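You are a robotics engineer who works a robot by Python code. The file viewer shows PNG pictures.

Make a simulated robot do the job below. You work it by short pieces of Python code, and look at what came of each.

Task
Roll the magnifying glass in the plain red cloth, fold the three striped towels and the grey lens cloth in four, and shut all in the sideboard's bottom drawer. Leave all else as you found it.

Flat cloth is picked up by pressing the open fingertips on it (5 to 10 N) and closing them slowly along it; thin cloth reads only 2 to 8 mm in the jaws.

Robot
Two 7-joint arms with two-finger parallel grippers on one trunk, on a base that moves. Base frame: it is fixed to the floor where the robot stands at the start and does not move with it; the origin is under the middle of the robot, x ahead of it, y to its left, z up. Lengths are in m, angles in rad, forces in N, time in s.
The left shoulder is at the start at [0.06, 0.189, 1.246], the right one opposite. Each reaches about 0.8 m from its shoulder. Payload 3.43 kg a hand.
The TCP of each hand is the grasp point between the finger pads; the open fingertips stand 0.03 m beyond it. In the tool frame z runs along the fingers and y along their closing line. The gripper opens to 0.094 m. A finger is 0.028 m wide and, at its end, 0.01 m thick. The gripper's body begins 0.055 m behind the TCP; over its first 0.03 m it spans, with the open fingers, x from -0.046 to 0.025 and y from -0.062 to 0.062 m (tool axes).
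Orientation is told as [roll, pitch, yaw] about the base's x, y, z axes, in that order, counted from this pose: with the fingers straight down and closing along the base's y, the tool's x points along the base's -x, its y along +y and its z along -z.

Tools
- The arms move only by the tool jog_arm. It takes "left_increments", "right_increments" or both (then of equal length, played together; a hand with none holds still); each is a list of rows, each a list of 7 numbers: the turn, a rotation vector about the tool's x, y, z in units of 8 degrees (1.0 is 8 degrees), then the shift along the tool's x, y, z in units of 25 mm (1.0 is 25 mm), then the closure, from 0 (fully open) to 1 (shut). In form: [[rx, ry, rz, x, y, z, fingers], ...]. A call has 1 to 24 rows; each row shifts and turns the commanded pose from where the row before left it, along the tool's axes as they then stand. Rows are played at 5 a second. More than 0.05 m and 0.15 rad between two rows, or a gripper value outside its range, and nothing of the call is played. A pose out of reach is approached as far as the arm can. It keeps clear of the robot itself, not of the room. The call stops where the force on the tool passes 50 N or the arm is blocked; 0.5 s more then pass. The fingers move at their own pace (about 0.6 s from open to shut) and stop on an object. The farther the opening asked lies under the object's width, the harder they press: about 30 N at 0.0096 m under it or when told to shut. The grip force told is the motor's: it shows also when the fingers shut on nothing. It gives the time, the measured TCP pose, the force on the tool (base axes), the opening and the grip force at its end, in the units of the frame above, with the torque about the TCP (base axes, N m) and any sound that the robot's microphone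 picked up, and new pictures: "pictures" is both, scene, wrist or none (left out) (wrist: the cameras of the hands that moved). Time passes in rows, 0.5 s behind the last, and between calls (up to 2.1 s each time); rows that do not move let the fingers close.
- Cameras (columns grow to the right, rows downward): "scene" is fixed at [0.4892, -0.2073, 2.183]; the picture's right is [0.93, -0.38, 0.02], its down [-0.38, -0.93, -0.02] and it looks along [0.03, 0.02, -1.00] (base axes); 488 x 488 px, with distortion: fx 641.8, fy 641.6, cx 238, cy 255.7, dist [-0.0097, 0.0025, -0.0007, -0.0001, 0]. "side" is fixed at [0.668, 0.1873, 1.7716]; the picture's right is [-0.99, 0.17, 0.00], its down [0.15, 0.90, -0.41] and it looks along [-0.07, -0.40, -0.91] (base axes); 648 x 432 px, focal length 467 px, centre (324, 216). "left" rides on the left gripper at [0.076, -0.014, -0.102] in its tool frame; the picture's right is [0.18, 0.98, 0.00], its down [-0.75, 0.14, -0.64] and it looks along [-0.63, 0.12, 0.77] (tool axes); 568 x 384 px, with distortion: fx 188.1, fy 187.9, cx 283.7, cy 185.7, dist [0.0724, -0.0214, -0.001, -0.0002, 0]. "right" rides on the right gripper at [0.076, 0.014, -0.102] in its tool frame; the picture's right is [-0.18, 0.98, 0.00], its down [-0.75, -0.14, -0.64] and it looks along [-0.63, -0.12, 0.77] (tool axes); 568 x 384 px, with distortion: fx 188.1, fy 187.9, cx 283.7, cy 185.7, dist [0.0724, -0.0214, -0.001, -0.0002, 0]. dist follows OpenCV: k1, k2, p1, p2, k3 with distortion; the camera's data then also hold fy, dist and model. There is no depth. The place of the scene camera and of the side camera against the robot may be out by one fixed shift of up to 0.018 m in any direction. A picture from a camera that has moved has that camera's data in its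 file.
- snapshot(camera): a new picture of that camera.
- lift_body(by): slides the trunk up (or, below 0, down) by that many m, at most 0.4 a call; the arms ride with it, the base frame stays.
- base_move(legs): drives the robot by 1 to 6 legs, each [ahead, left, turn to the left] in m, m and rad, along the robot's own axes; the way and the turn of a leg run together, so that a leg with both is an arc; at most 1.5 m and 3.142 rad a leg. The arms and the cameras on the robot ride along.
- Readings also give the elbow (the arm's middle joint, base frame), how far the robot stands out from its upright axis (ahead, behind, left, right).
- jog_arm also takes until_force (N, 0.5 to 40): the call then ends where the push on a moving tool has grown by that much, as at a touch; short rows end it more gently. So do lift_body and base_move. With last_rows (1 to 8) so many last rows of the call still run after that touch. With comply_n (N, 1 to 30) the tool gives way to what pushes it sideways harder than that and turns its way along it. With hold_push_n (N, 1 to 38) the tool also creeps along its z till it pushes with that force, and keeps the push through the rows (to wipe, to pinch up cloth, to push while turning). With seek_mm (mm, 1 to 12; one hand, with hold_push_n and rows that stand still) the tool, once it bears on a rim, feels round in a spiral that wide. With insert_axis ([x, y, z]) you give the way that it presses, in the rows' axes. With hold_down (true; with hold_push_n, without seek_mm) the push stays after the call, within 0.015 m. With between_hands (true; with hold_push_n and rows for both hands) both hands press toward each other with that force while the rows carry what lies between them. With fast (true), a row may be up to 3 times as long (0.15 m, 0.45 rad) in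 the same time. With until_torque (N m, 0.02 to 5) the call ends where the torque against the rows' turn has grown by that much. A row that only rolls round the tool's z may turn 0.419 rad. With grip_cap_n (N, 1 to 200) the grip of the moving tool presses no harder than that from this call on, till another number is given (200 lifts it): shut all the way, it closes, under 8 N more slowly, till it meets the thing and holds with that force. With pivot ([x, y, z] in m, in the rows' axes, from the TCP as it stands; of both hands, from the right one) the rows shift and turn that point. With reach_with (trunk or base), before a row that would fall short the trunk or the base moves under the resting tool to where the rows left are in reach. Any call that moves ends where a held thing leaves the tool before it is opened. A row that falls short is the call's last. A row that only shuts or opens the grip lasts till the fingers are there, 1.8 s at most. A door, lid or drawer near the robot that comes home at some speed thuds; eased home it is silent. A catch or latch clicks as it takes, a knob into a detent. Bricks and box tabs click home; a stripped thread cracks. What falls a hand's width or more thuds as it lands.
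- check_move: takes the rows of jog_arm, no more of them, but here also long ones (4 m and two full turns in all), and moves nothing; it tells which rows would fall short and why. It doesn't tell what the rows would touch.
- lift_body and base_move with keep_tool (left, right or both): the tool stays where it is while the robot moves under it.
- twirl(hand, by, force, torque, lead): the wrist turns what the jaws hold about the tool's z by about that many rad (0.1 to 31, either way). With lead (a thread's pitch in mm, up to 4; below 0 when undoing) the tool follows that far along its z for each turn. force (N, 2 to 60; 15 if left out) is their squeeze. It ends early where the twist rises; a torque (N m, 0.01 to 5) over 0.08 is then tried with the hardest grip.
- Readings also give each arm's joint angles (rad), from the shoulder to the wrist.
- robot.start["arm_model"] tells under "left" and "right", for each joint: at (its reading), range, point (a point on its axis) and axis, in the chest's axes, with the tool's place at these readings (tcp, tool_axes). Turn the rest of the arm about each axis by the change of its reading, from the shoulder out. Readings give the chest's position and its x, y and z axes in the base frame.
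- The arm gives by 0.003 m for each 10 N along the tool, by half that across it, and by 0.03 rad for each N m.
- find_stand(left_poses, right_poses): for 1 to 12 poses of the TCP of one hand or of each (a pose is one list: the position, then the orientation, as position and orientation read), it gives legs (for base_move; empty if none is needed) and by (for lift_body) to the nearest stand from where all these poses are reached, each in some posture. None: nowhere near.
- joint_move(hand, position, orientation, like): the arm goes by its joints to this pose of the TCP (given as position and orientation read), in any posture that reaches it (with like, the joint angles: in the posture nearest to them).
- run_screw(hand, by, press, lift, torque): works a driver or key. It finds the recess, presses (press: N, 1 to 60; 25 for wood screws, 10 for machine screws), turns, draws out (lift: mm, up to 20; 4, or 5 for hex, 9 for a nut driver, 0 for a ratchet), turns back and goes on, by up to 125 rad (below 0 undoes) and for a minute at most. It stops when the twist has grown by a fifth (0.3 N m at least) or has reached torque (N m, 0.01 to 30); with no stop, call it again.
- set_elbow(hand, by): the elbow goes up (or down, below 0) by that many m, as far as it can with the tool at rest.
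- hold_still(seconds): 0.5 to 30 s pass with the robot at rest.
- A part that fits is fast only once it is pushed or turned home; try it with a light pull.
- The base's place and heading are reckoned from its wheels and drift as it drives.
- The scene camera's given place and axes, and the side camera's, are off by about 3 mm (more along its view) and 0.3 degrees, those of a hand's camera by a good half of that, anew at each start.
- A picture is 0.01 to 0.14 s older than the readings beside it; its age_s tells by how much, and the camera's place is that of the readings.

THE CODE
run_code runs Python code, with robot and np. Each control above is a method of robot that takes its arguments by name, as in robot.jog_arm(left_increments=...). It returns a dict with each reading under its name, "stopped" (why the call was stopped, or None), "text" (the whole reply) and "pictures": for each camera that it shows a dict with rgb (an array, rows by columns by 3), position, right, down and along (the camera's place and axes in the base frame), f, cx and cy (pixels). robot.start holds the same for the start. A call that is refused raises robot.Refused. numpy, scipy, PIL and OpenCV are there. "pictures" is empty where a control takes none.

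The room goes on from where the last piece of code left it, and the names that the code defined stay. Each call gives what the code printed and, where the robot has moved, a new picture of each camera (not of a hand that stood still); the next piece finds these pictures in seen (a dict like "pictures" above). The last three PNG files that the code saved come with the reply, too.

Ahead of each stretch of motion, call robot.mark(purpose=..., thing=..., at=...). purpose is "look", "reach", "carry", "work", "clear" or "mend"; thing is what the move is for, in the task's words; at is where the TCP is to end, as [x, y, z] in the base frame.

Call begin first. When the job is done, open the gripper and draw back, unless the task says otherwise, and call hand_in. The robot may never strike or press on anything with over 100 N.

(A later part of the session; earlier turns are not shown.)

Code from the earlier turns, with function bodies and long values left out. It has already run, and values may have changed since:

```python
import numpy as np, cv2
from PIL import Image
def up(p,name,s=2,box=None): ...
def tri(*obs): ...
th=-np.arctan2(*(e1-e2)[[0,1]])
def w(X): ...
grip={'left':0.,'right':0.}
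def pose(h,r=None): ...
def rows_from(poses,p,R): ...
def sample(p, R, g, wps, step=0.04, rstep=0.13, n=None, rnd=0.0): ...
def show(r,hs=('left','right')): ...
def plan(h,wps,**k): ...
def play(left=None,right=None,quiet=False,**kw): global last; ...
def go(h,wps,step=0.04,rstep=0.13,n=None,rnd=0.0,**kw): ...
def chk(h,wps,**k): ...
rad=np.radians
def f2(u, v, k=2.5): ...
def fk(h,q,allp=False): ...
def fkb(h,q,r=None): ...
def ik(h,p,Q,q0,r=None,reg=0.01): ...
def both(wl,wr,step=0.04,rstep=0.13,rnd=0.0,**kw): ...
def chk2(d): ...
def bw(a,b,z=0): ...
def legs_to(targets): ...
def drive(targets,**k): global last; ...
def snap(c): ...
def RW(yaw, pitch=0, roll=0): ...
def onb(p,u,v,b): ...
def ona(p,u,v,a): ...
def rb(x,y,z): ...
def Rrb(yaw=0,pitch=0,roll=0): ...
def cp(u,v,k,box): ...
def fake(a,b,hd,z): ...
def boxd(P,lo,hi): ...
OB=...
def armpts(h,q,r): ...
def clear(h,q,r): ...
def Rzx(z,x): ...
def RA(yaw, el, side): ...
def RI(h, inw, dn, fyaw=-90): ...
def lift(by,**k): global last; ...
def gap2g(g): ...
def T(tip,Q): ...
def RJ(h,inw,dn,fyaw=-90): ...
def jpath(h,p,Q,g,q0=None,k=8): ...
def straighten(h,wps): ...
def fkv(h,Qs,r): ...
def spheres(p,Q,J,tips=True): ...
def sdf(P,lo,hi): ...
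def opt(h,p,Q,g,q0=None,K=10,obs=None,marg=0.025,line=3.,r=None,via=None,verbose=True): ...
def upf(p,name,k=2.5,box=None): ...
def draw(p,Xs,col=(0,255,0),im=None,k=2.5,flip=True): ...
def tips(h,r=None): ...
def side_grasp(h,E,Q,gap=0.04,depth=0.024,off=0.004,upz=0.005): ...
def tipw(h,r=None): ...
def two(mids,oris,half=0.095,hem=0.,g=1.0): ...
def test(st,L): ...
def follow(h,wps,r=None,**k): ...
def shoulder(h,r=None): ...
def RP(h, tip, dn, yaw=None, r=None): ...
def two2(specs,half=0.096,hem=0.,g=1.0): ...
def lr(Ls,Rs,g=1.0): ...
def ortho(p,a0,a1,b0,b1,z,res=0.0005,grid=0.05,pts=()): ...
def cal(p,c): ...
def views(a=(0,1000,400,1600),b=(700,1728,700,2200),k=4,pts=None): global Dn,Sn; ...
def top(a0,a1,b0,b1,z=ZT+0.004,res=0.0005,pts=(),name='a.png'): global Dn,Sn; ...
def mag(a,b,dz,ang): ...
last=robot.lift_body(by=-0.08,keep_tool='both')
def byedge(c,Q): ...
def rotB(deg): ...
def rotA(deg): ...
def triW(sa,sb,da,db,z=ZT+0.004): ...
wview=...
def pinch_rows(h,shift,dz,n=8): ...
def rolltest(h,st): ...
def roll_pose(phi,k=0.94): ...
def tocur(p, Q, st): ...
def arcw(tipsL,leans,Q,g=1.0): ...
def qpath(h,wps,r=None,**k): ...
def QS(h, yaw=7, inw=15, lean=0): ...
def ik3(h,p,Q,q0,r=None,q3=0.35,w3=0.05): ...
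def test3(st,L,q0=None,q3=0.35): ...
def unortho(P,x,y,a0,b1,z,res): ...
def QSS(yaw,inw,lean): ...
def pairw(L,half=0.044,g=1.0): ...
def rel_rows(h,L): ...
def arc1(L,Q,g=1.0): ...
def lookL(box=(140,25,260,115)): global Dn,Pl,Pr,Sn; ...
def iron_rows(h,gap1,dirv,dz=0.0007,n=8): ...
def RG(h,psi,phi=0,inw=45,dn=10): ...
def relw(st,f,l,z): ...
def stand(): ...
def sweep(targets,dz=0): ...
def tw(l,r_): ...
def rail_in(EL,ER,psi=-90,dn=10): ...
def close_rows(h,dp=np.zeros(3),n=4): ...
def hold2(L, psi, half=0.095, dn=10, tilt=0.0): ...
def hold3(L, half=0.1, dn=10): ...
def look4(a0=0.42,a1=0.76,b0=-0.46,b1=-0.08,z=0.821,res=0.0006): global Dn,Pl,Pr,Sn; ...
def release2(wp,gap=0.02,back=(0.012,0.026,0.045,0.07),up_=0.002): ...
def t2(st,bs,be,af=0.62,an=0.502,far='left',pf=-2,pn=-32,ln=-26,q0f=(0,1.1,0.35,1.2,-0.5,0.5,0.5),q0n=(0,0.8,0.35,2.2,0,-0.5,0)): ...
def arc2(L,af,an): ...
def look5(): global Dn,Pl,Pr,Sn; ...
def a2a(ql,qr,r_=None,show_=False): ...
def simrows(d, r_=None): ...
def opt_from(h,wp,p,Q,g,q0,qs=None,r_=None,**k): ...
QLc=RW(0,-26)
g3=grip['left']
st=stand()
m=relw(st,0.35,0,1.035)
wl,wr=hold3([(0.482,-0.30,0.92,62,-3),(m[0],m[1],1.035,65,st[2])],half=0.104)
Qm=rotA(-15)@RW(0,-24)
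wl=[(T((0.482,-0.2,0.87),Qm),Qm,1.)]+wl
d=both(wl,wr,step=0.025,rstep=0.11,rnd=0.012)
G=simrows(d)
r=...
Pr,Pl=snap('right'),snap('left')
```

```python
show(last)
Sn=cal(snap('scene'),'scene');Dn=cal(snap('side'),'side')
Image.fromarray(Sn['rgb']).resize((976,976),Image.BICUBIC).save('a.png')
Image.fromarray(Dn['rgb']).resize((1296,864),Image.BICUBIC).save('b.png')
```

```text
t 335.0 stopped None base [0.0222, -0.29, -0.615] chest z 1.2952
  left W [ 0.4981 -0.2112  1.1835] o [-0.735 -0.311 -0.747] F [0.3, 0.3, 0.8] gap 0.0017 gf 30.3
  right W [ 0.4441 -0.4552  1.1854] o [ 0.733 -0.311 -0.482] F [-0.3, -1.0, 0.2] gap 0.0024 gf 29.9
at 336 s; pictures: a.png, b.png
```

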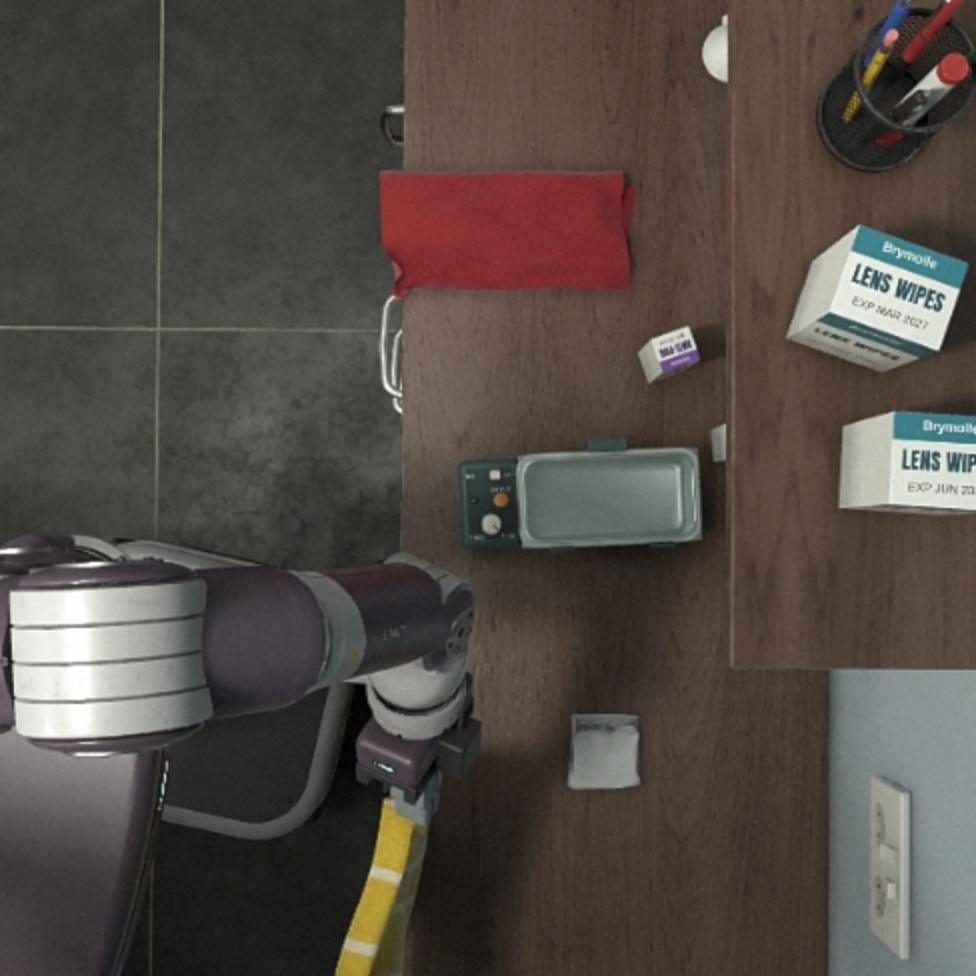

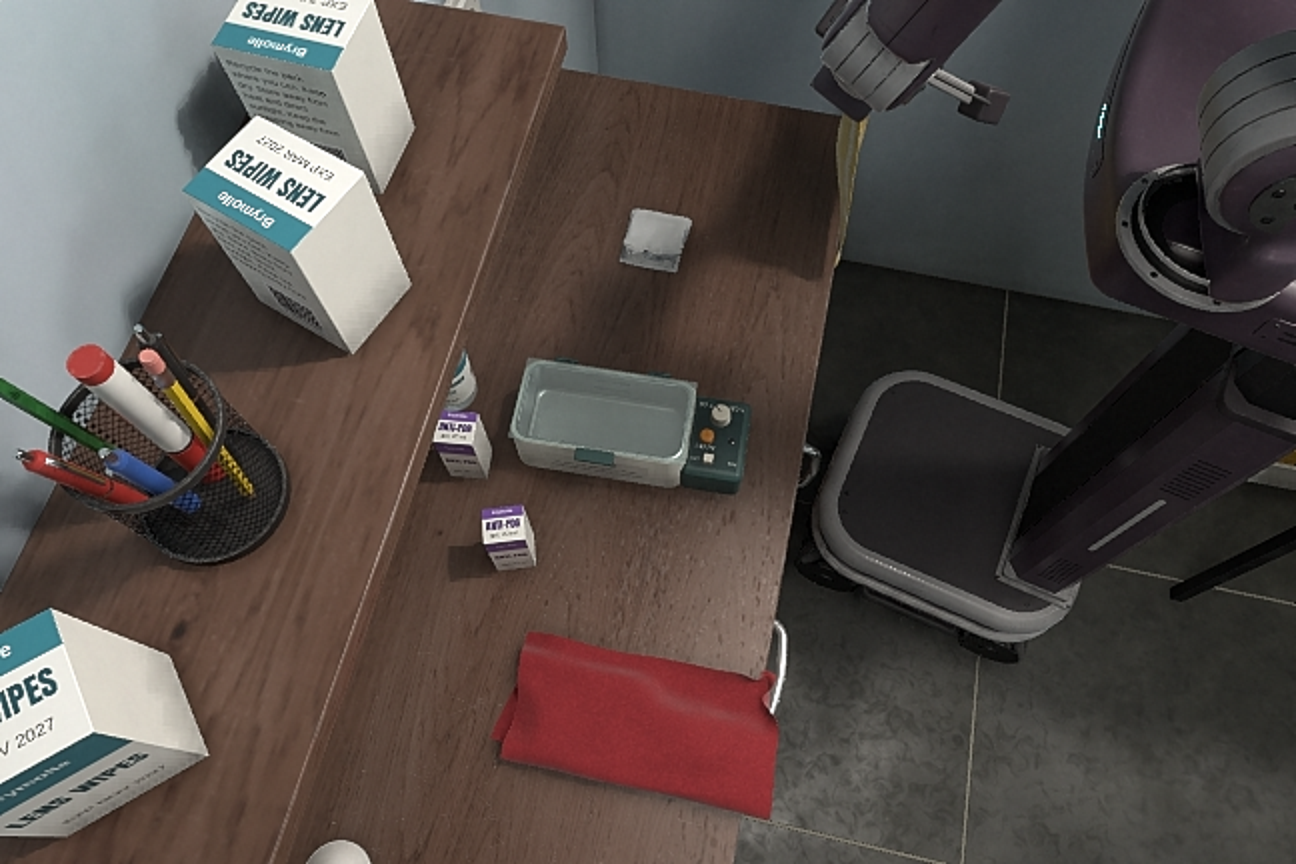

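```python
print(robot.start['chest position'],stand())
print(OB)
def hold4(L,psi=0,half=0.104,dn=10):
    # L: (a,b,z,phi,da,dz): middle between the held corners; the left hand is offset by +(da,dz), the right by the opposite
    v=np.array([-np.sin(rad(psi)),np.cos(rad(psi)),0]);out=[]
    for h,sg in(('left',1),('right',-1)):
        out.append([(T(np.array(m[:3])+sg*(half*v+np.array([m[4],0,m[5]])),RG(h,psi,m[3],dn=dn)),RG(h,psi,m[3],dn=dn),1.0) for m in L])
    return out
sweep([(0.055,-0.23,th)])
st=(0.055,-0.23,0,1.295)
for h,sg in(('left',1),('right',-1)):
    test3(st,[(h,(a_,-0.231+sg*0.104,z_),RG(h,0,ph)) for a_,z_,ph in((0.42,1.05,65),(0.52,1.0,68),(0.63,0.93,76),(0.54,0.89,82),(0.46,0.83,88))],q0=np.array(last[h+'_joint angles']))
```

```text
[0.002, -0.0014, 1.2456] (np.float64(0.13279675703937868), np.float64(-0.25876217134624646), np.float64(-12.447560868684587), 1.2952)
{'sb': ([0.461, -0.462, 0], [0.92, 0.93, 0.82]), 'shelf': ([0.716, -0.09, 1.23], [0.92, 0.9, 1.255]), 'wall': ([-3, -2, 0], [3, -0.853, 3]), 'wall2': ([0.913, -2, 0], [3, 3, 3]), 'tab': ([-1.5, -0.86, 0.72], [-0.31, -0.19, 0.76]), 'rail': ([-0.13, -0.88, 0.89], [0.555, -0.735, 1.37]), 'box': ([0.712, 0.165, 0.8], [0.76, 0.213, 0.908]), 'cleaner': ([0.522, -0.025, 0.8], [0.77, 0.105, 0.9])}
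{'rrail': 0.095, 'base-sb': 0.074}
(0.055, -0.23, 0, 1.295)
   left [ 0.42  -0.127  1.05 ] [ 0.27  0.62  0.35  2.14 -1.68 -0.79  1.16] 0.0 0.0 {}
   left [ 0.52  -0.127  1.   ] [ 0.2   0.88  0.35  1.64 -1.89 -0.83  1.58] 0.0 0.0 {}
   left [ 0.63  -0.127  0.93 ] [ 0.15  1.38  0.35  0.63 -2.27 -1.12  2.29] 0.0 0.0 {'cleaner': 0.056}
   left [ 0.54  -0.127  0.89 ] [ 0.17  1.3   0.35  1.07 -2.18 -0.96  2.05] 0.0 0.0 {'cleaner': 0.015}
   left [ 0.46  -0.127  0.83 ] [ 0.2   1.42  0.35  1.19 -2.13 -0.88  1.92] 0.0 0.0 {'sb': 0.032, 'cleaner': -0.004}
(0.055, -0.23, 0, 1.295)
   right [ 0.42  -0.335  1.05 ] [ 0.29  0.62  0.35  2.14 -1.69 -0.79  1.17] 0.0 0.0 {}
   right [ 0.52  -0.335  1.   ] [ 0.21  0.88  0.35  1.63 -1.9  -0.84  1.58] 0.0 0.0 {}
   right [ 0.63  -0.335  0.93 ] [ 0.16  1.39  0.35  0.62 -2.27 -1.13  2.28] 0.0 0.0 {}
   right [ 0.54  -0.335  0.89 ] [ 0.18  1.31  0.35  1.06 -2.19 -0.97  2.05] 0.0 0.0 {}
   right [ 0.46  -0.335  0.83 ] [ 0.21  1.42  0.35  1.18 -2.14 -0.88  1.92] 0.0 0.0 {'sb': 0.032}
at 336 s; pictures: none, as the robot has not moved
```

```python
robot.mark(purpose='mend',thing='yellow striped towel',at=[float(x) for x in bw(0.58,-0.242,0.97)])
drive([(0.062,-0.242,th)])
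print(tipw('left'),tipw('right'))
Pr=snap('right');Pl=snap('left');Sn=cal(snap('scene'),'scene');Dn=cal(snap('side'),'side')
Image.fromarray(np.hstack([Pl['rgb'][::-1,::-1],Pr['rgb'][::-1,::-1]])).resize((1988,672),Image.BICUBIC).save('a.png')
Image.fromarray(np.hstack([ortho(P,0.40,0.80,-0.5,0.12,0.82,0.001) for P in(Sn,Dn,Pl,Pr)])).save('b.png')
```

```text
[[-0.0723  0.009   0.2173]]
t 337.2 stopped None base [-0.0399, -0.2428, -0.397] chest z 1.2954
  left W [ 0.4068 -0.1164  1.1847] o [-0.74  -0.309 -0.527] F [0.0, 0.3, 1.0] gap 0.0017 gf 30.0
  right W [ 0.4071 -0.3661  1.1864] o [ 0.733 -0.313 -0.265] F [-0.3, -0.9, -0.1] gap 0.0024 gf 29.6
base W [ 0.0573 -0.2393] 0.0007490789990484137
[ 0.4108 -0.1374  1.1636] [ 0.4112 -0.3453  1.1652]
at 340 s; pictures: scene, right, left, side, a.png, b.png
```

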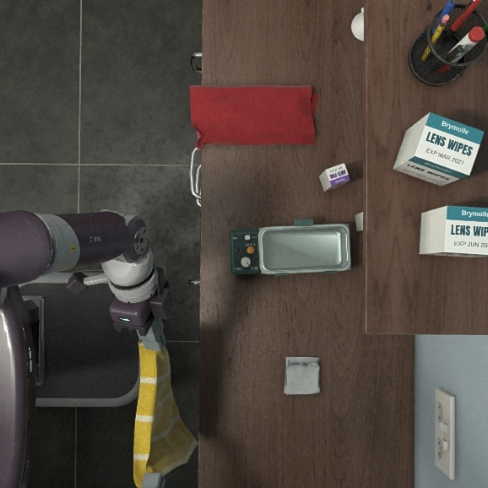

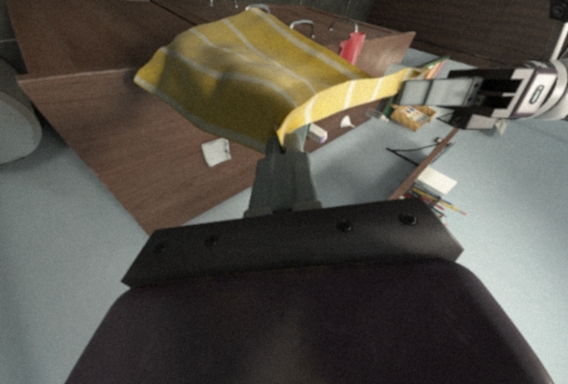

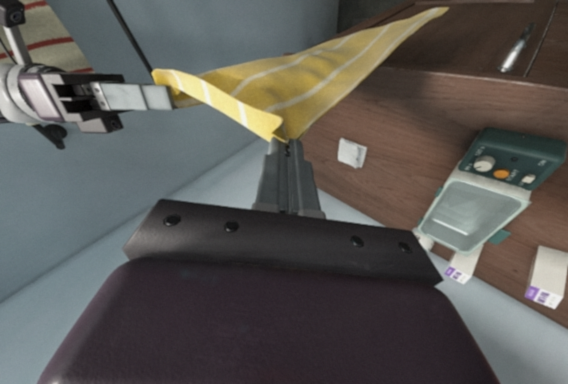

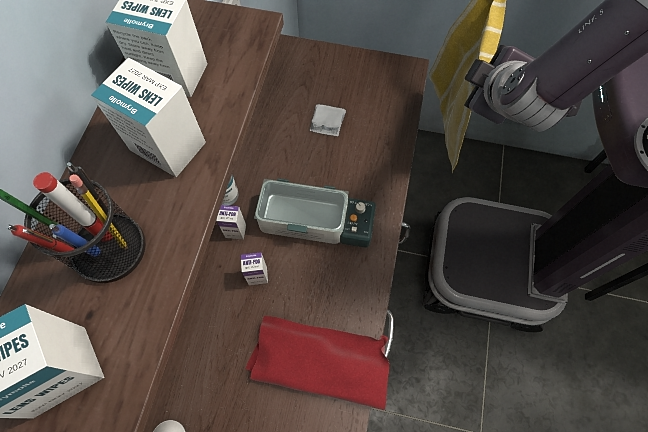

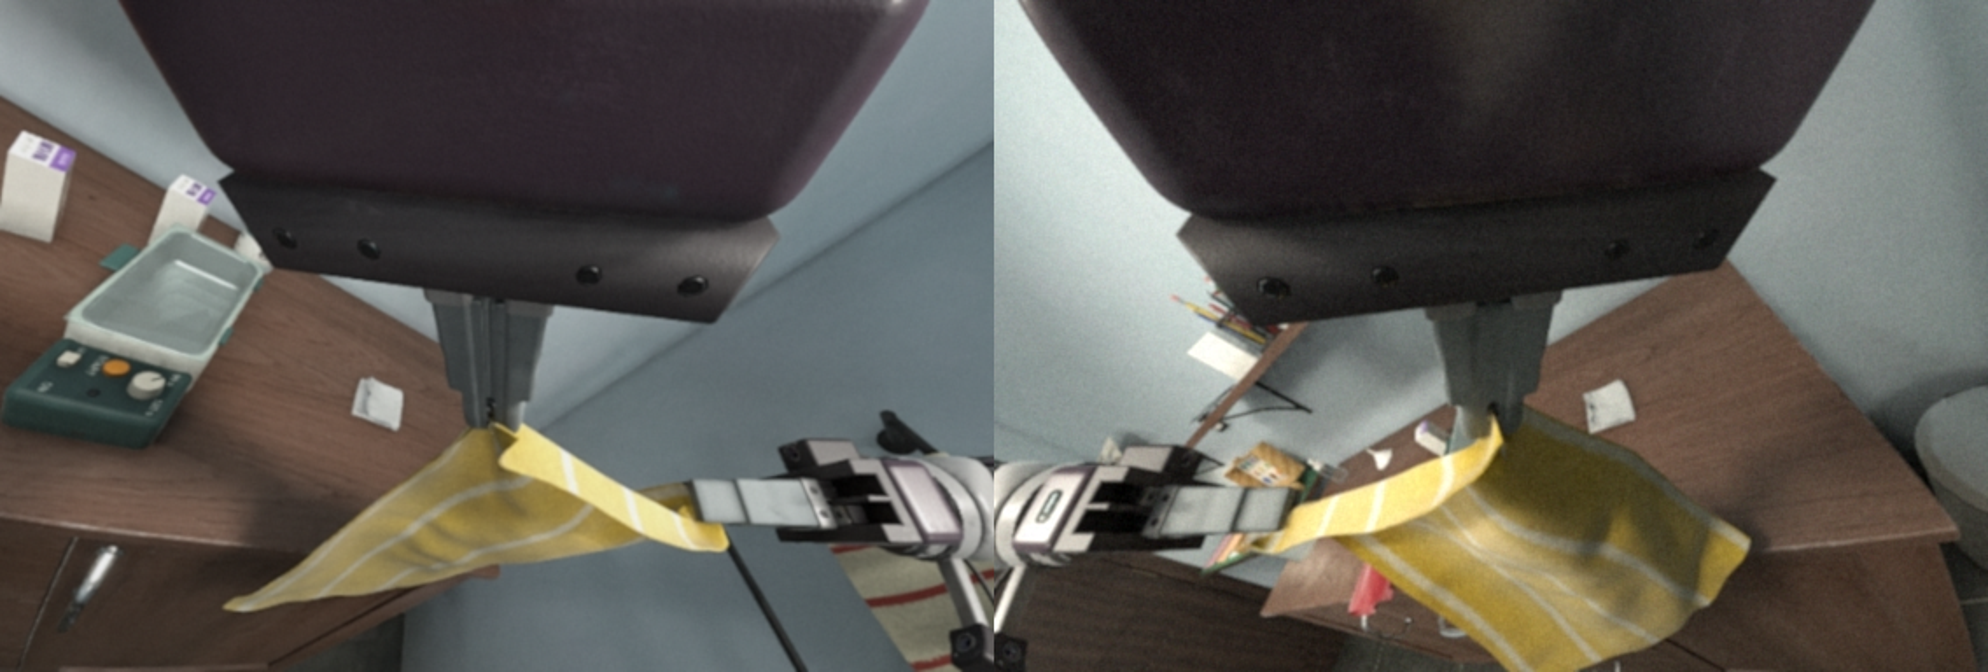

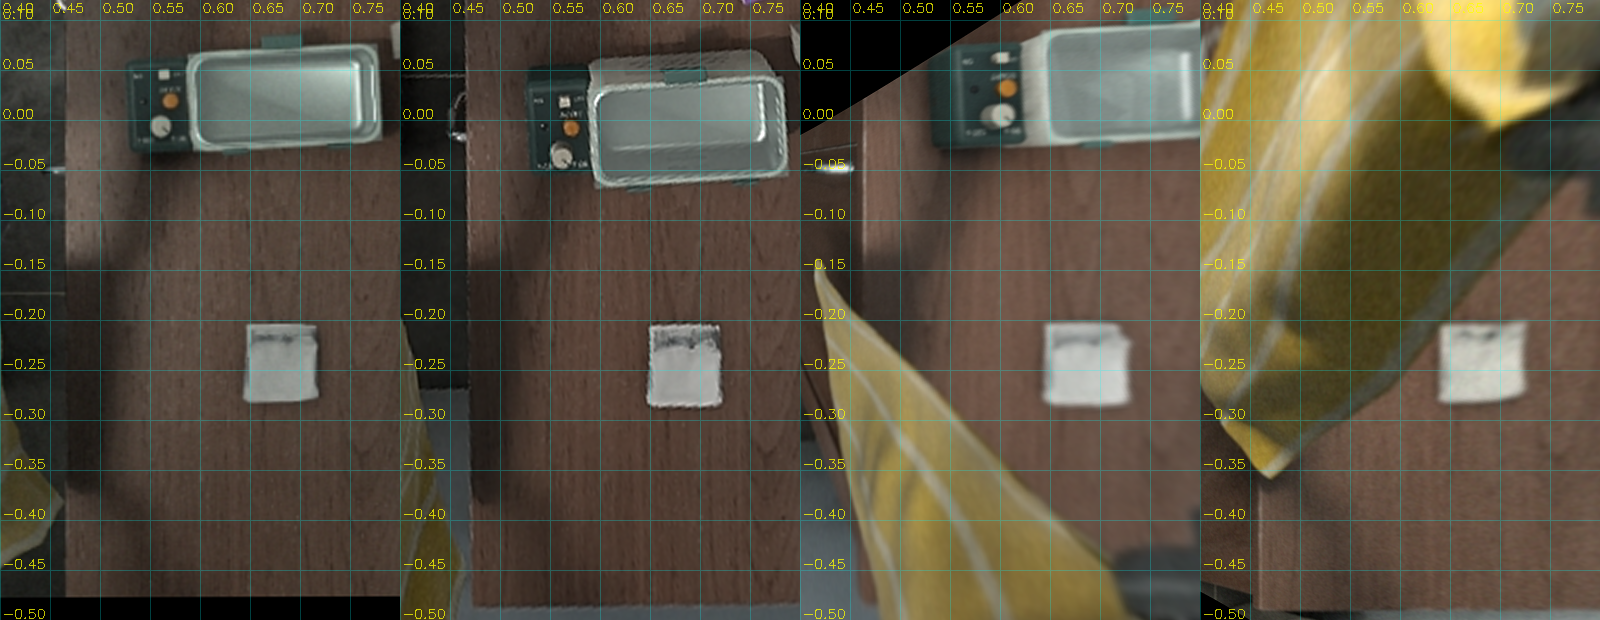

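```python
OB['cleaner']=([0.585,-0.03,0.8],[0.78,0.09,0.9]);OB['panel']=([0.525,-0.032,0.8],[0.59,0.07,0.87])
bc=-0.242
wl,wr=hold4([(0.388,bc,1.13,65,0,0.004),(0.388,bc,1.05,65,0,0.007),(0.47,bc,1.015,67,0.002,0.007),(0.575,bc,0.96,72,0.004,0.006)])
d=both(wl,wr,step=0.025,rnd=0.03);print(len(d['left']));simrows(d)
play(**d)
print(tipw('left'),tipw('right'))
Pr=snap('right');Pl=snap('left');Sn=cal(snap('scene'),'scene');Dn=cal(snap('side'),'side')
Image.fromarray(np.hstack([Pl['rgb'][::-1,::-1],Pr['rgb'][::-1,::-1]])).resize((1988,672),Image.BICUBIC).save('a.png')
Image.fromarray(np.hstack([ortho(P,0.38,0.72,-0.45,-0.05,0.82,0.0007) for P in(Sn,Dn,Pl,Pr)])).save('b.png')
```

```text
14
arm gaps [0.228 0.228 0.228 0.228 0.228 0.228 0.228 0.228 0.228 0.228 0.228 0.228
 0.228 0.228] 
hand gaps [0.248 0.248 0.248 0.248 0.249 0.249 0.249 0.249 0.249 0.249 0.249 0.249
 0.249 0.249] 
 {} [ 0.16  1.07  0.38  1.22 -2.08 -0.92  1.92] [ 0.19  1.06  0.45  1.17 -2.09 -0.92  1.89]
t 343.5 stopped None base [-0.0398, -0.2429, -0.397] chest z 1.2953
  left W [ 0.5781 -0.1176  0.988 ] o [-0.75  -0.188 -0.524] F [0.7, 0.5, 0.3] gap 0.0017 gf 29.8
  right W [ 0.5702 -0.3672  0.9745] o [ 0.756 -0.188 -0.27 ] F [0.2, -0.9, -0.1] gap 0.0024 gf 29.6
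[ 0.5796 -0.1384  0.9664] [ 0.5717 -0.3463  0.9531]
at 344 s; pictures: scene, right, left, side, a.png, b.png
```

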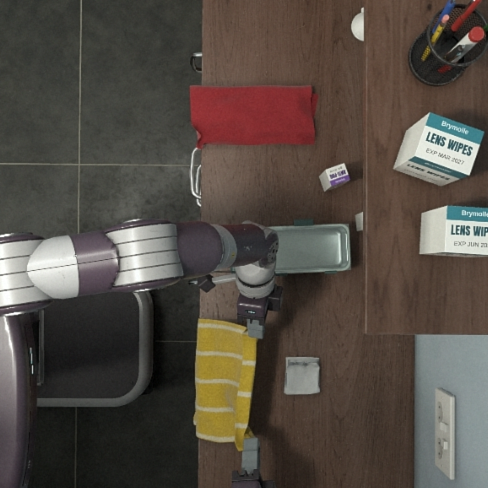

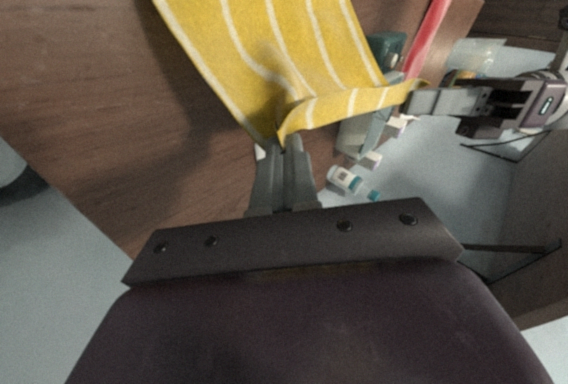

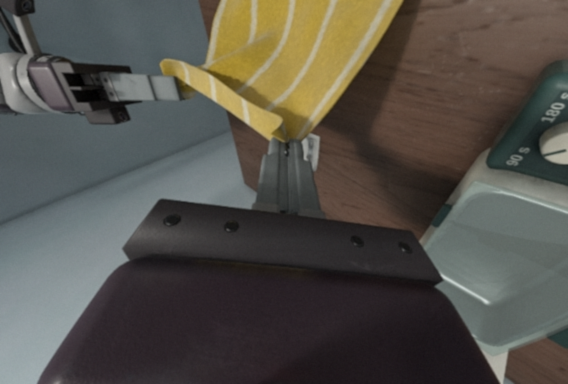

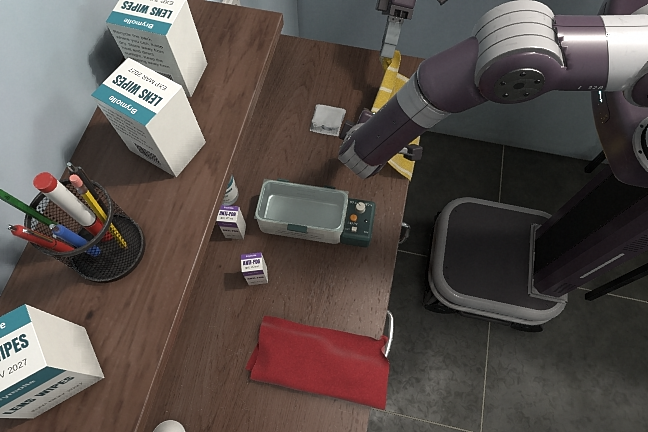

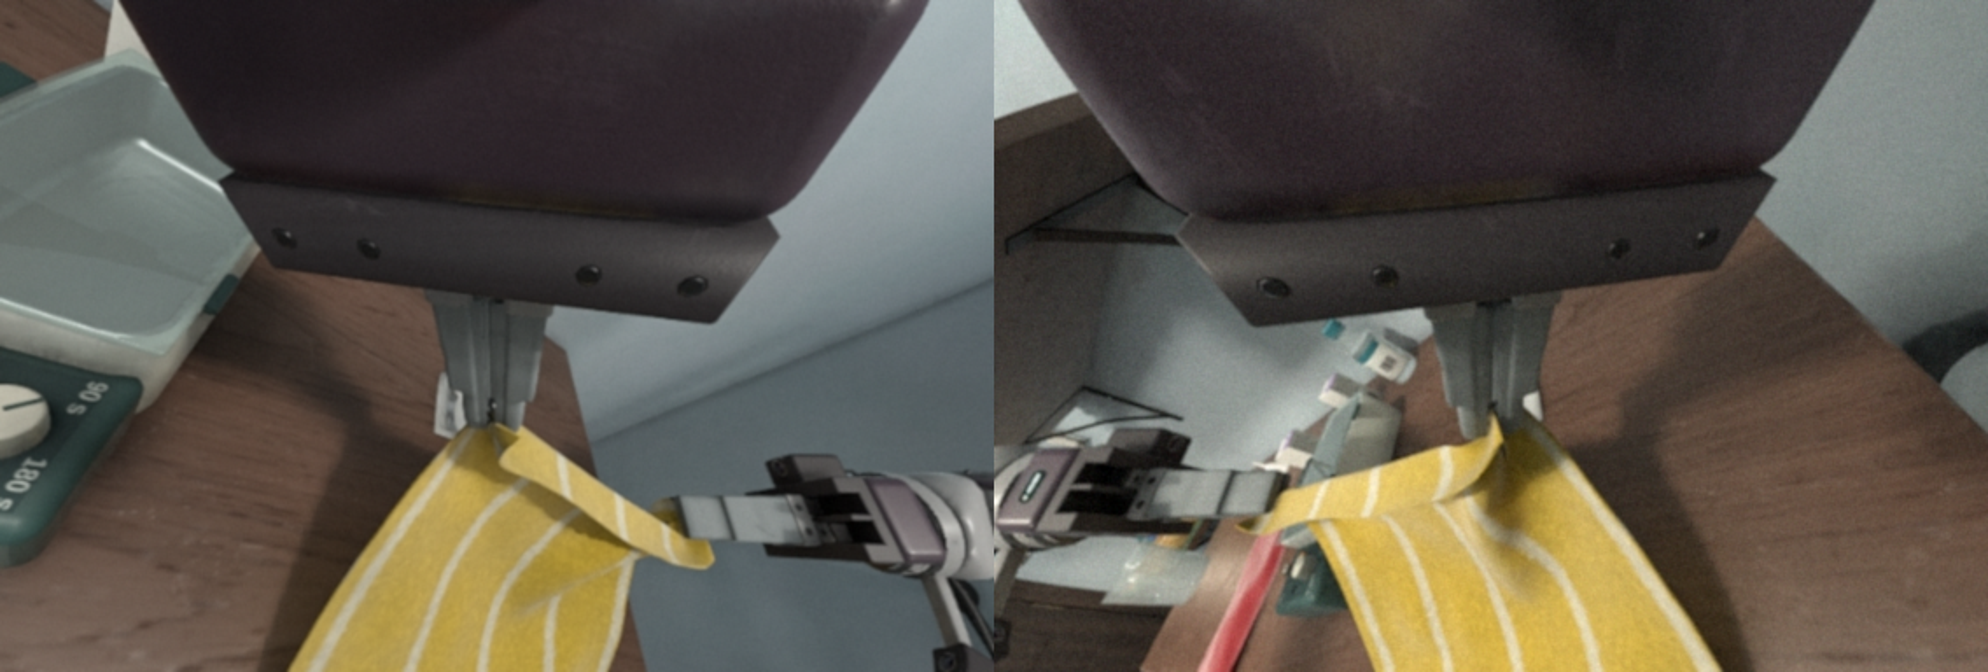

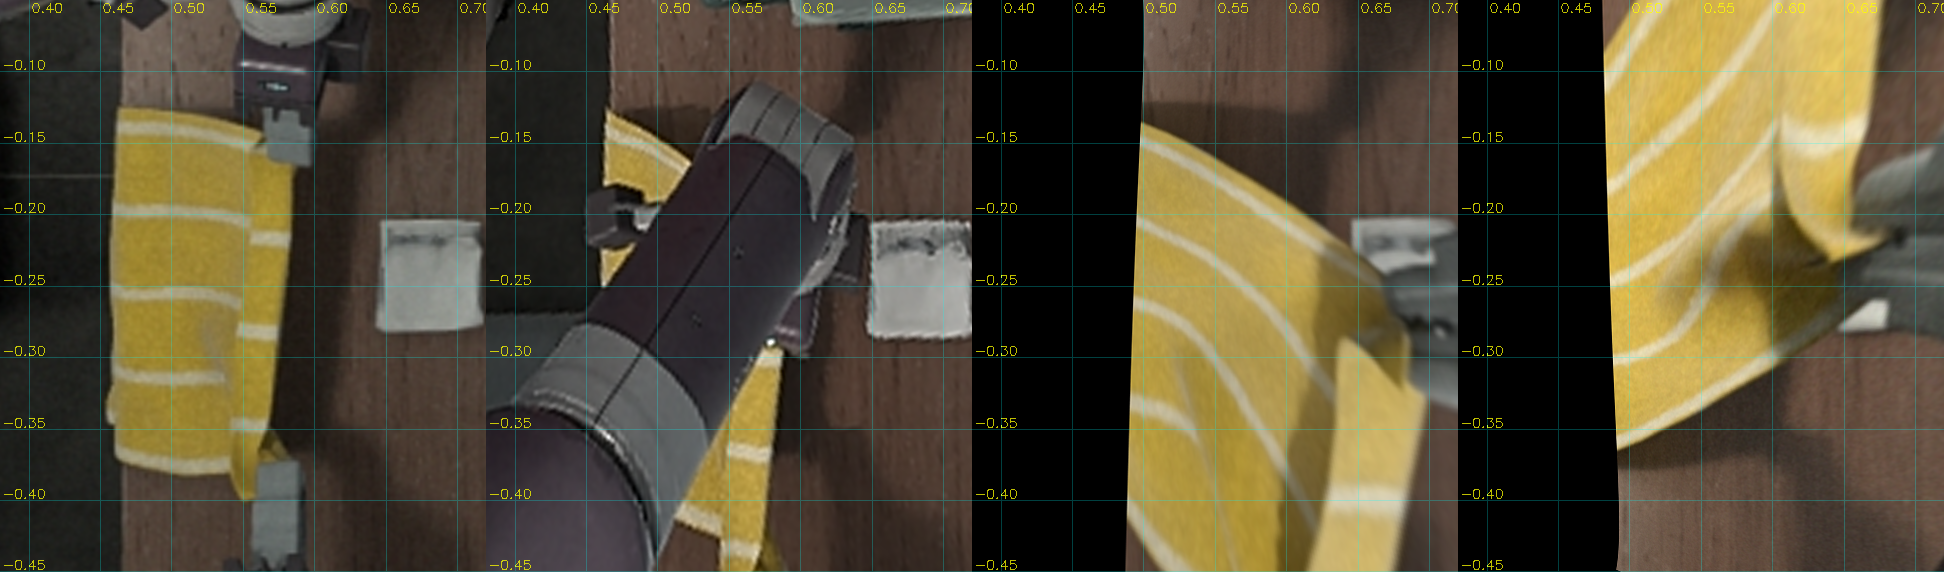

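```python
wl,wr=hold4([(0.605,bc,0.945,74,0.004,0.006),(0.63,bc,0.93,76,0.004,0.006)])
d=both(wl,wr,step=0.016);print(len(d['left']));simrows(d)
play(**d)
def lookT(a0=0.38,a1=0.72,b0=-0.45,b1=-0.05,res=0.0007):
    global Pr,Pl,Sn,Dn
    print(tipw('left'),tipw('right'))
    Pr=snap('right');Pl=snap('left');Sn=cal(snap('scene'),'scene');Dn=cal(snap('side'),'side')
    Image.fromarray(np.hstack([Pl['rgb'][::-1,::-1],Pr['rgb'][::-1,::-1]])).resize((1988,672),Image.BICUBIC).save('a.png')
    Image.fromarray(np.hstack([ortho(P,a0,a1,b0,b1,0.82,res) for P in(Sn,Dn,Pl,Pr)])).save('b.png')
lookT()
```

```text
4
arm gaps [0.228 0.228 0.228 0.228] 
hand gaps [0.249 0.249 0.249 0.249] 
 {} [ 0.14  1.42  0.13  0.87 -2.24 -1.07  2.23] [ 0.17  1.42  0.19  0.85 -2.24 -1.07  2.19]
t 345.2 stopped None base [-0.0398, -0.2429, -0.397] chest z 1.2954
  left W [ 0.635  -0.1171  0.9557] o [-0.77  -0.122 -0.522] F [0.4, 0.2, 0.7] gap 0.0017 gf 30.2
  right W [ 0.6264 -0.3674  0.9452] o [ 0.761 -0.118 -0.281] F [0.0, -0.8, -0.1] gap 0.0024 gf 30.5
[ 0.635  -0.1381  0.9343] [ 0.6266 -0.3466  0.9236]
at 346 s; pictures: scene, right, left, side, a.png, b.png
```

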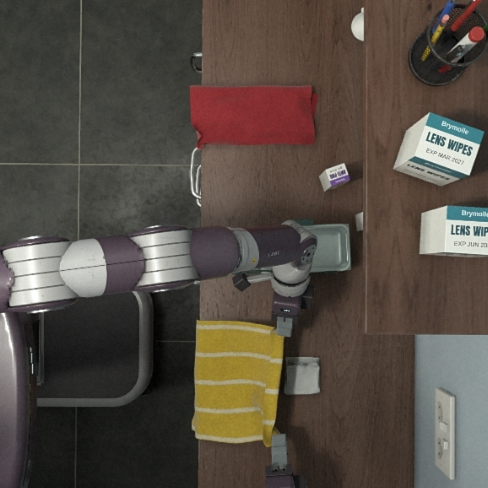

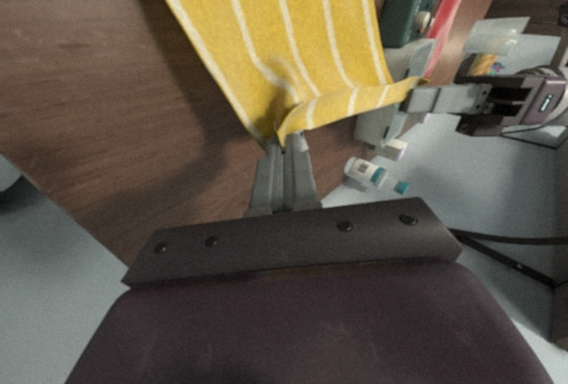

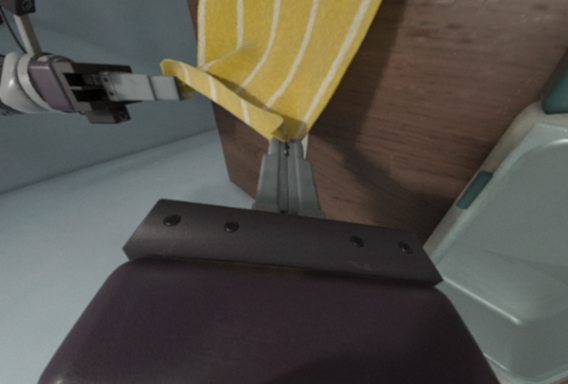

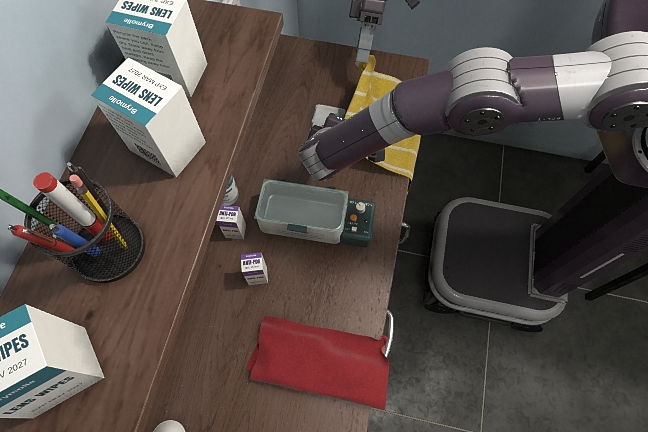

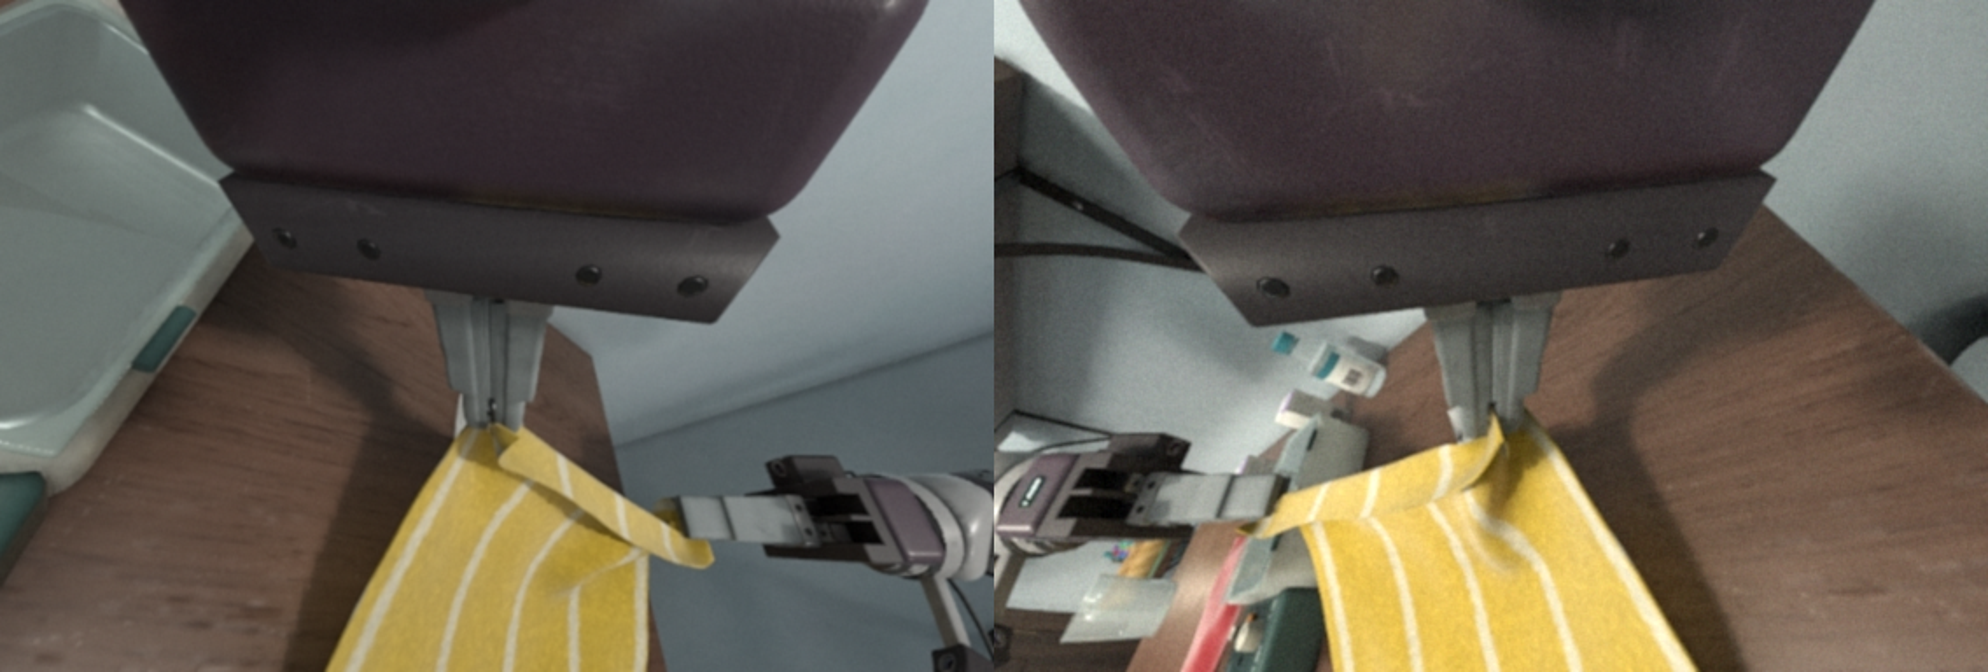

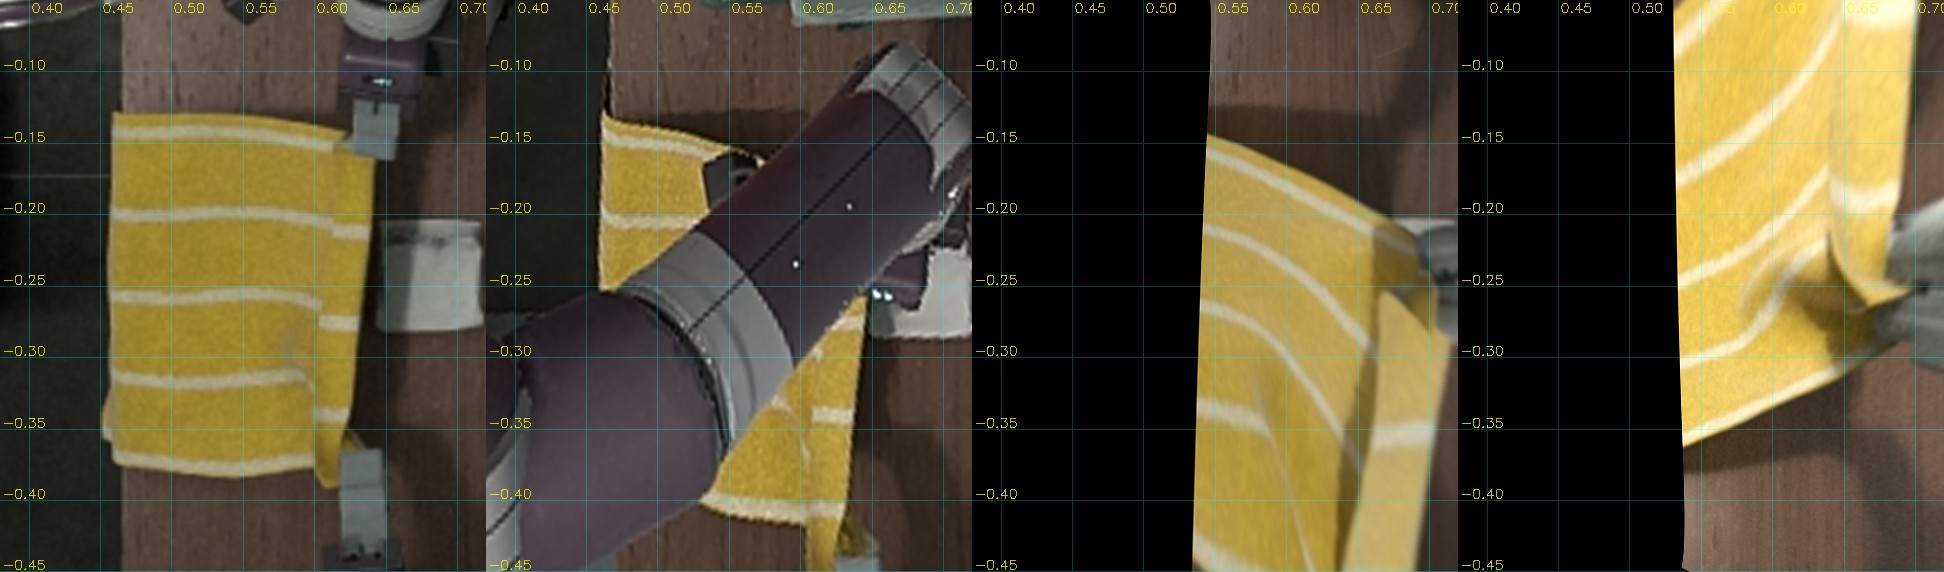

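```python
wl,wr=hold4([(0.65,bc,0.91,77,0.005,0.005),(0.672,bc,0.90,78,0.005,0.005)])
d=both(wl,wr,step=0.012);print(len(d['left']));simrows(d)
c=robot.check_move(left_increments=d['left'],right_increments=d['right']);print(c['text'][:400])
```

```text
5
arm gaps [0.228 0.228 0.228 0.228 0.228] 
hand gaps [0.249 0.249 0.249 0.248 0.246] 
 {'lcleaner': 0.035} [ 0.13  1.94 -0.22  0.34 -2.35 -1.29  2.55] [ 0.15  1.97 -0.22  0.34 -2.35 -1.3   2.52]
left hand would fall short: row 4, 5 (row 4: the arm is stretched; short by 0.003 m and 0.0 rad; the last pose is in reach with the trunk moved by -0.05 m; with reach_with the robot looks for a place from which the rows are in reach)
right hand would fall short: row 5 (row 5: the arm is stretched; short by 0.01 m and 0.0 rad; the last pose is in reach with the trunk moved by -0.05 m; with reach_wi
at 346 s; pictures: scene, side
```

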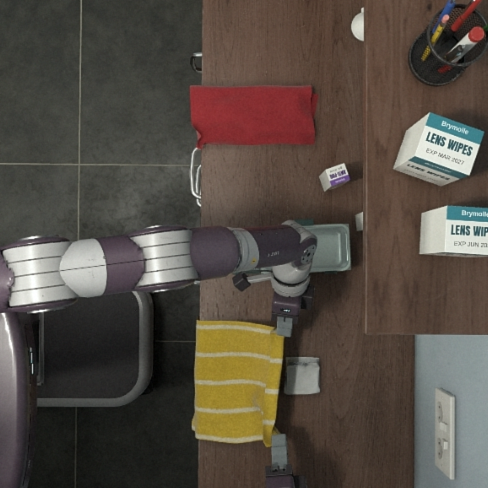

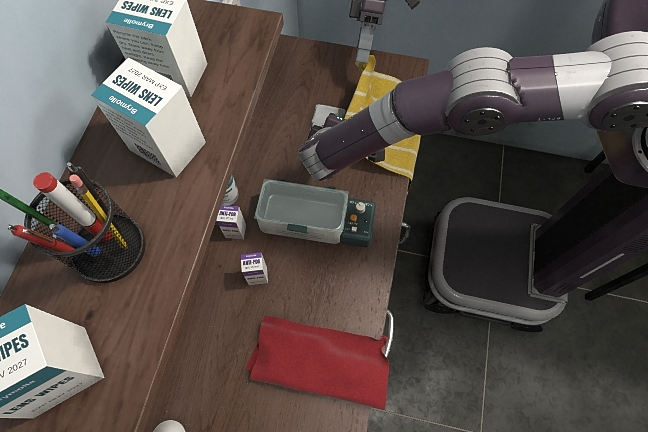

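```python
lift(-0.09,keep_tool='both')
d=both(wl,wr,step=0.012);print(len(d['left']));simrows(d)
c=robot.check_move(left_increments=d['left'],right_increments=d['right']);print(c['text'][:200])
if 'would fall short' not in c['text']:
    play(**d);lookT()
```

```text
t 348.0 stopped None base [-0.0398, -0.2429, -0.397] chest z 1.2954
  left W [ 0.6351 -0.117   0.9571] o [-0.77  -0.122 -0.523] F [0.8, 0.1, -0.1] gap 0.0017 gf 29.9
  right W [ 0.627  -0.3676  0.9462] o [ 0.763 -0.119 -0.281] F [0.0, -0.9, -0.3] gap 0.0024 gf 29.9
5
arm gaps [0.228 0.228 0.228 0.228 0.228] 
hand gaps [0.25  0.249 0.249 0.248 0.246] 
 {'lcleaner': 0.035} [ 0.13  1.94 -0.22  0.34 -2.35 -1.29  2.55] [ 0.15  1.97 -0.22  0.34 -2.35 -1.3   2.52]
left hand would fall short: row 4, 5 (row 4: the arm is stretched; short by 0.003 m and 0.0 rad; the last pose is in reach with the trunk moved by -0.05 m; with reach_with the robot looks for a place
at 348 s; pictures: scene, side
```

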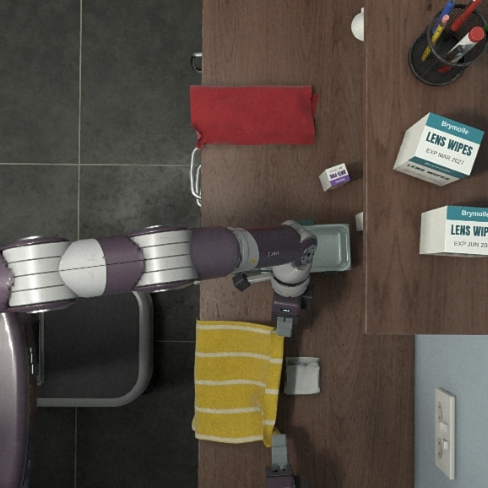

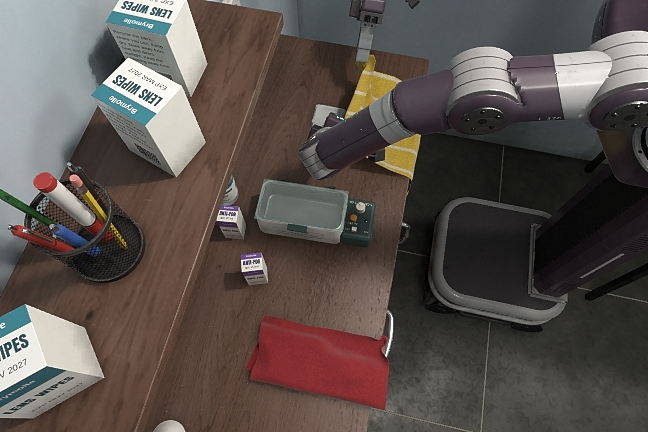

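```python
print(last['text']);print([k for k in last])
```

```text
time: 348.0
left_position: [0.5402, -0.3539, 0.9571]
left_orientation: [-0.77, -0.122, -0.523]
left_force: [0.8, 0.1, -0.1]
left_wrist_torque: [-0.06, 0.18, -0.12]
left_finger_gap: 0.0017
left_gripper_force: 29.9
left_joint angles: [0.143, 1.417, 0.138, 0.878, -2.232, -1.073, 2.215]
left_elbow: [0.3968, -0.1702, 1.2881]
right_position: [0.4357, -0.5818, 0.9462]
right_orientation: [0.763, -0.119, -0.281]
right_force: [0.0, -0.9, -0.3]
right_wrist_torque: [0.09, -0.02, 0.04]
right_finger_gap: 0.0024
right_gripper_force: 29.9
right_joint angles: [0.168, 1.396, 0.197, 0.873, -2.231, -1.054, 2.185]
right_elbow: [0.211, -0.607, 1.2851]
right hand out of reach, approached as far as the arm can: row 1
trunk travel left (down, up): [-0.868, 0.122]
robot x, y, heading: [-0.0398, -0.2429, -0.397]
stands out: [0.63, 0.26, 0.32, 0.33]
chest position: [-0.034, -0.2431, 1.2954]
chest axes: [[0.9225, -0.3859, -0.0029], [0.3859, 0.9225, 0.0], [0.0027, -0.0012, 1.0]]
stops so far: 2, the hardest at 72 N
['stopped', 'text', 'time', 'left_position', 'left_orientation', 'left_force', 'left_wrist_torque', 'left_finger_gap', 'left_gripper_force', 'left_joint angles', 'left_elbow', 'right_position', 'right_orientation', 'right_force', 'right_wrist_torque', 'right_finger_gap', 'right_gripper_force', 'right_joint angles', 'right_elbow', 'right hand out of reach, approached as far as the arm can', 'trunk travel left (down, up)', 'robot x, y, heading', 'stands out', 'chest position', 'chest axes', 'stops so far', 'pictures']
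at 348 s; pictures: none, as the robot has not moved
```

```python
lift(-0.04)
print(tipw('left'),tipw('right'))
wl,wr=hold4([(0.668,bc,0.90,78,0.005,0.005)])
d=both(wl,wr,step=0.010);print(len(d['left']));simrows(d)
c=robot.check_move(left_increments=d['left'],right_increments=d['right']);print(c['text'][:300])
if 'would fall short' not in c['text']:
    play(**d)
lookT()
```

```text
t 349.1 stopped None base [-0.0398, -0.2429, -0.397] chest z 1.2578
  left W [ 0.6349 -0.1173  0.9177] o [-0.77  -0.122 -0.523] F [0.4, 0.3, 0.7] gap 0.0017 gf 29.6
  right W [ 0.6268 -0.368   0.9067] o [ 0.761 -0.119 -0.281] F [0.2, -0.7, -0.3] gap 0.0024 gf 29.8
[ 0.6349 -0.1384  0.8963] [ 0.6269 -0.3472  0.8851]
4
arm gaps [0.228 0.228 0.228 0.228] 
hand gaps [0.25  0.25  0.249 0.249] 
 {'lcleaner': 0.024} [ 0.13  1.8  -0.15  0.44 -2.35 -1.32  2.54] [ 0.16  1.71 -0.06  0.54 -2.34 -1.26  2.45]
every row is in reach
t 351.4 stopped None base [-0.0398, -0.2429, -0.397] chest z 1.2578
  left W [ 0.6736 -0.1164  0.9262] o [-0.768 -0.084 -0.519] F [0.5, 0.2, 0.9] gap 0.0017 gf 29.7
  right W [ 0.663  -0.3669  0.9162] o [ 0.768 -0.086 -0.278] F [0.0, -0.7, -0.5] gap 0.0024 gf 30.2
[ 0.6728 -0.1373  0.9047] [ 0.6623 -0.346   0.8947]
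at 352 s; pictures: scene, right, left, side, a.png, b.png
```

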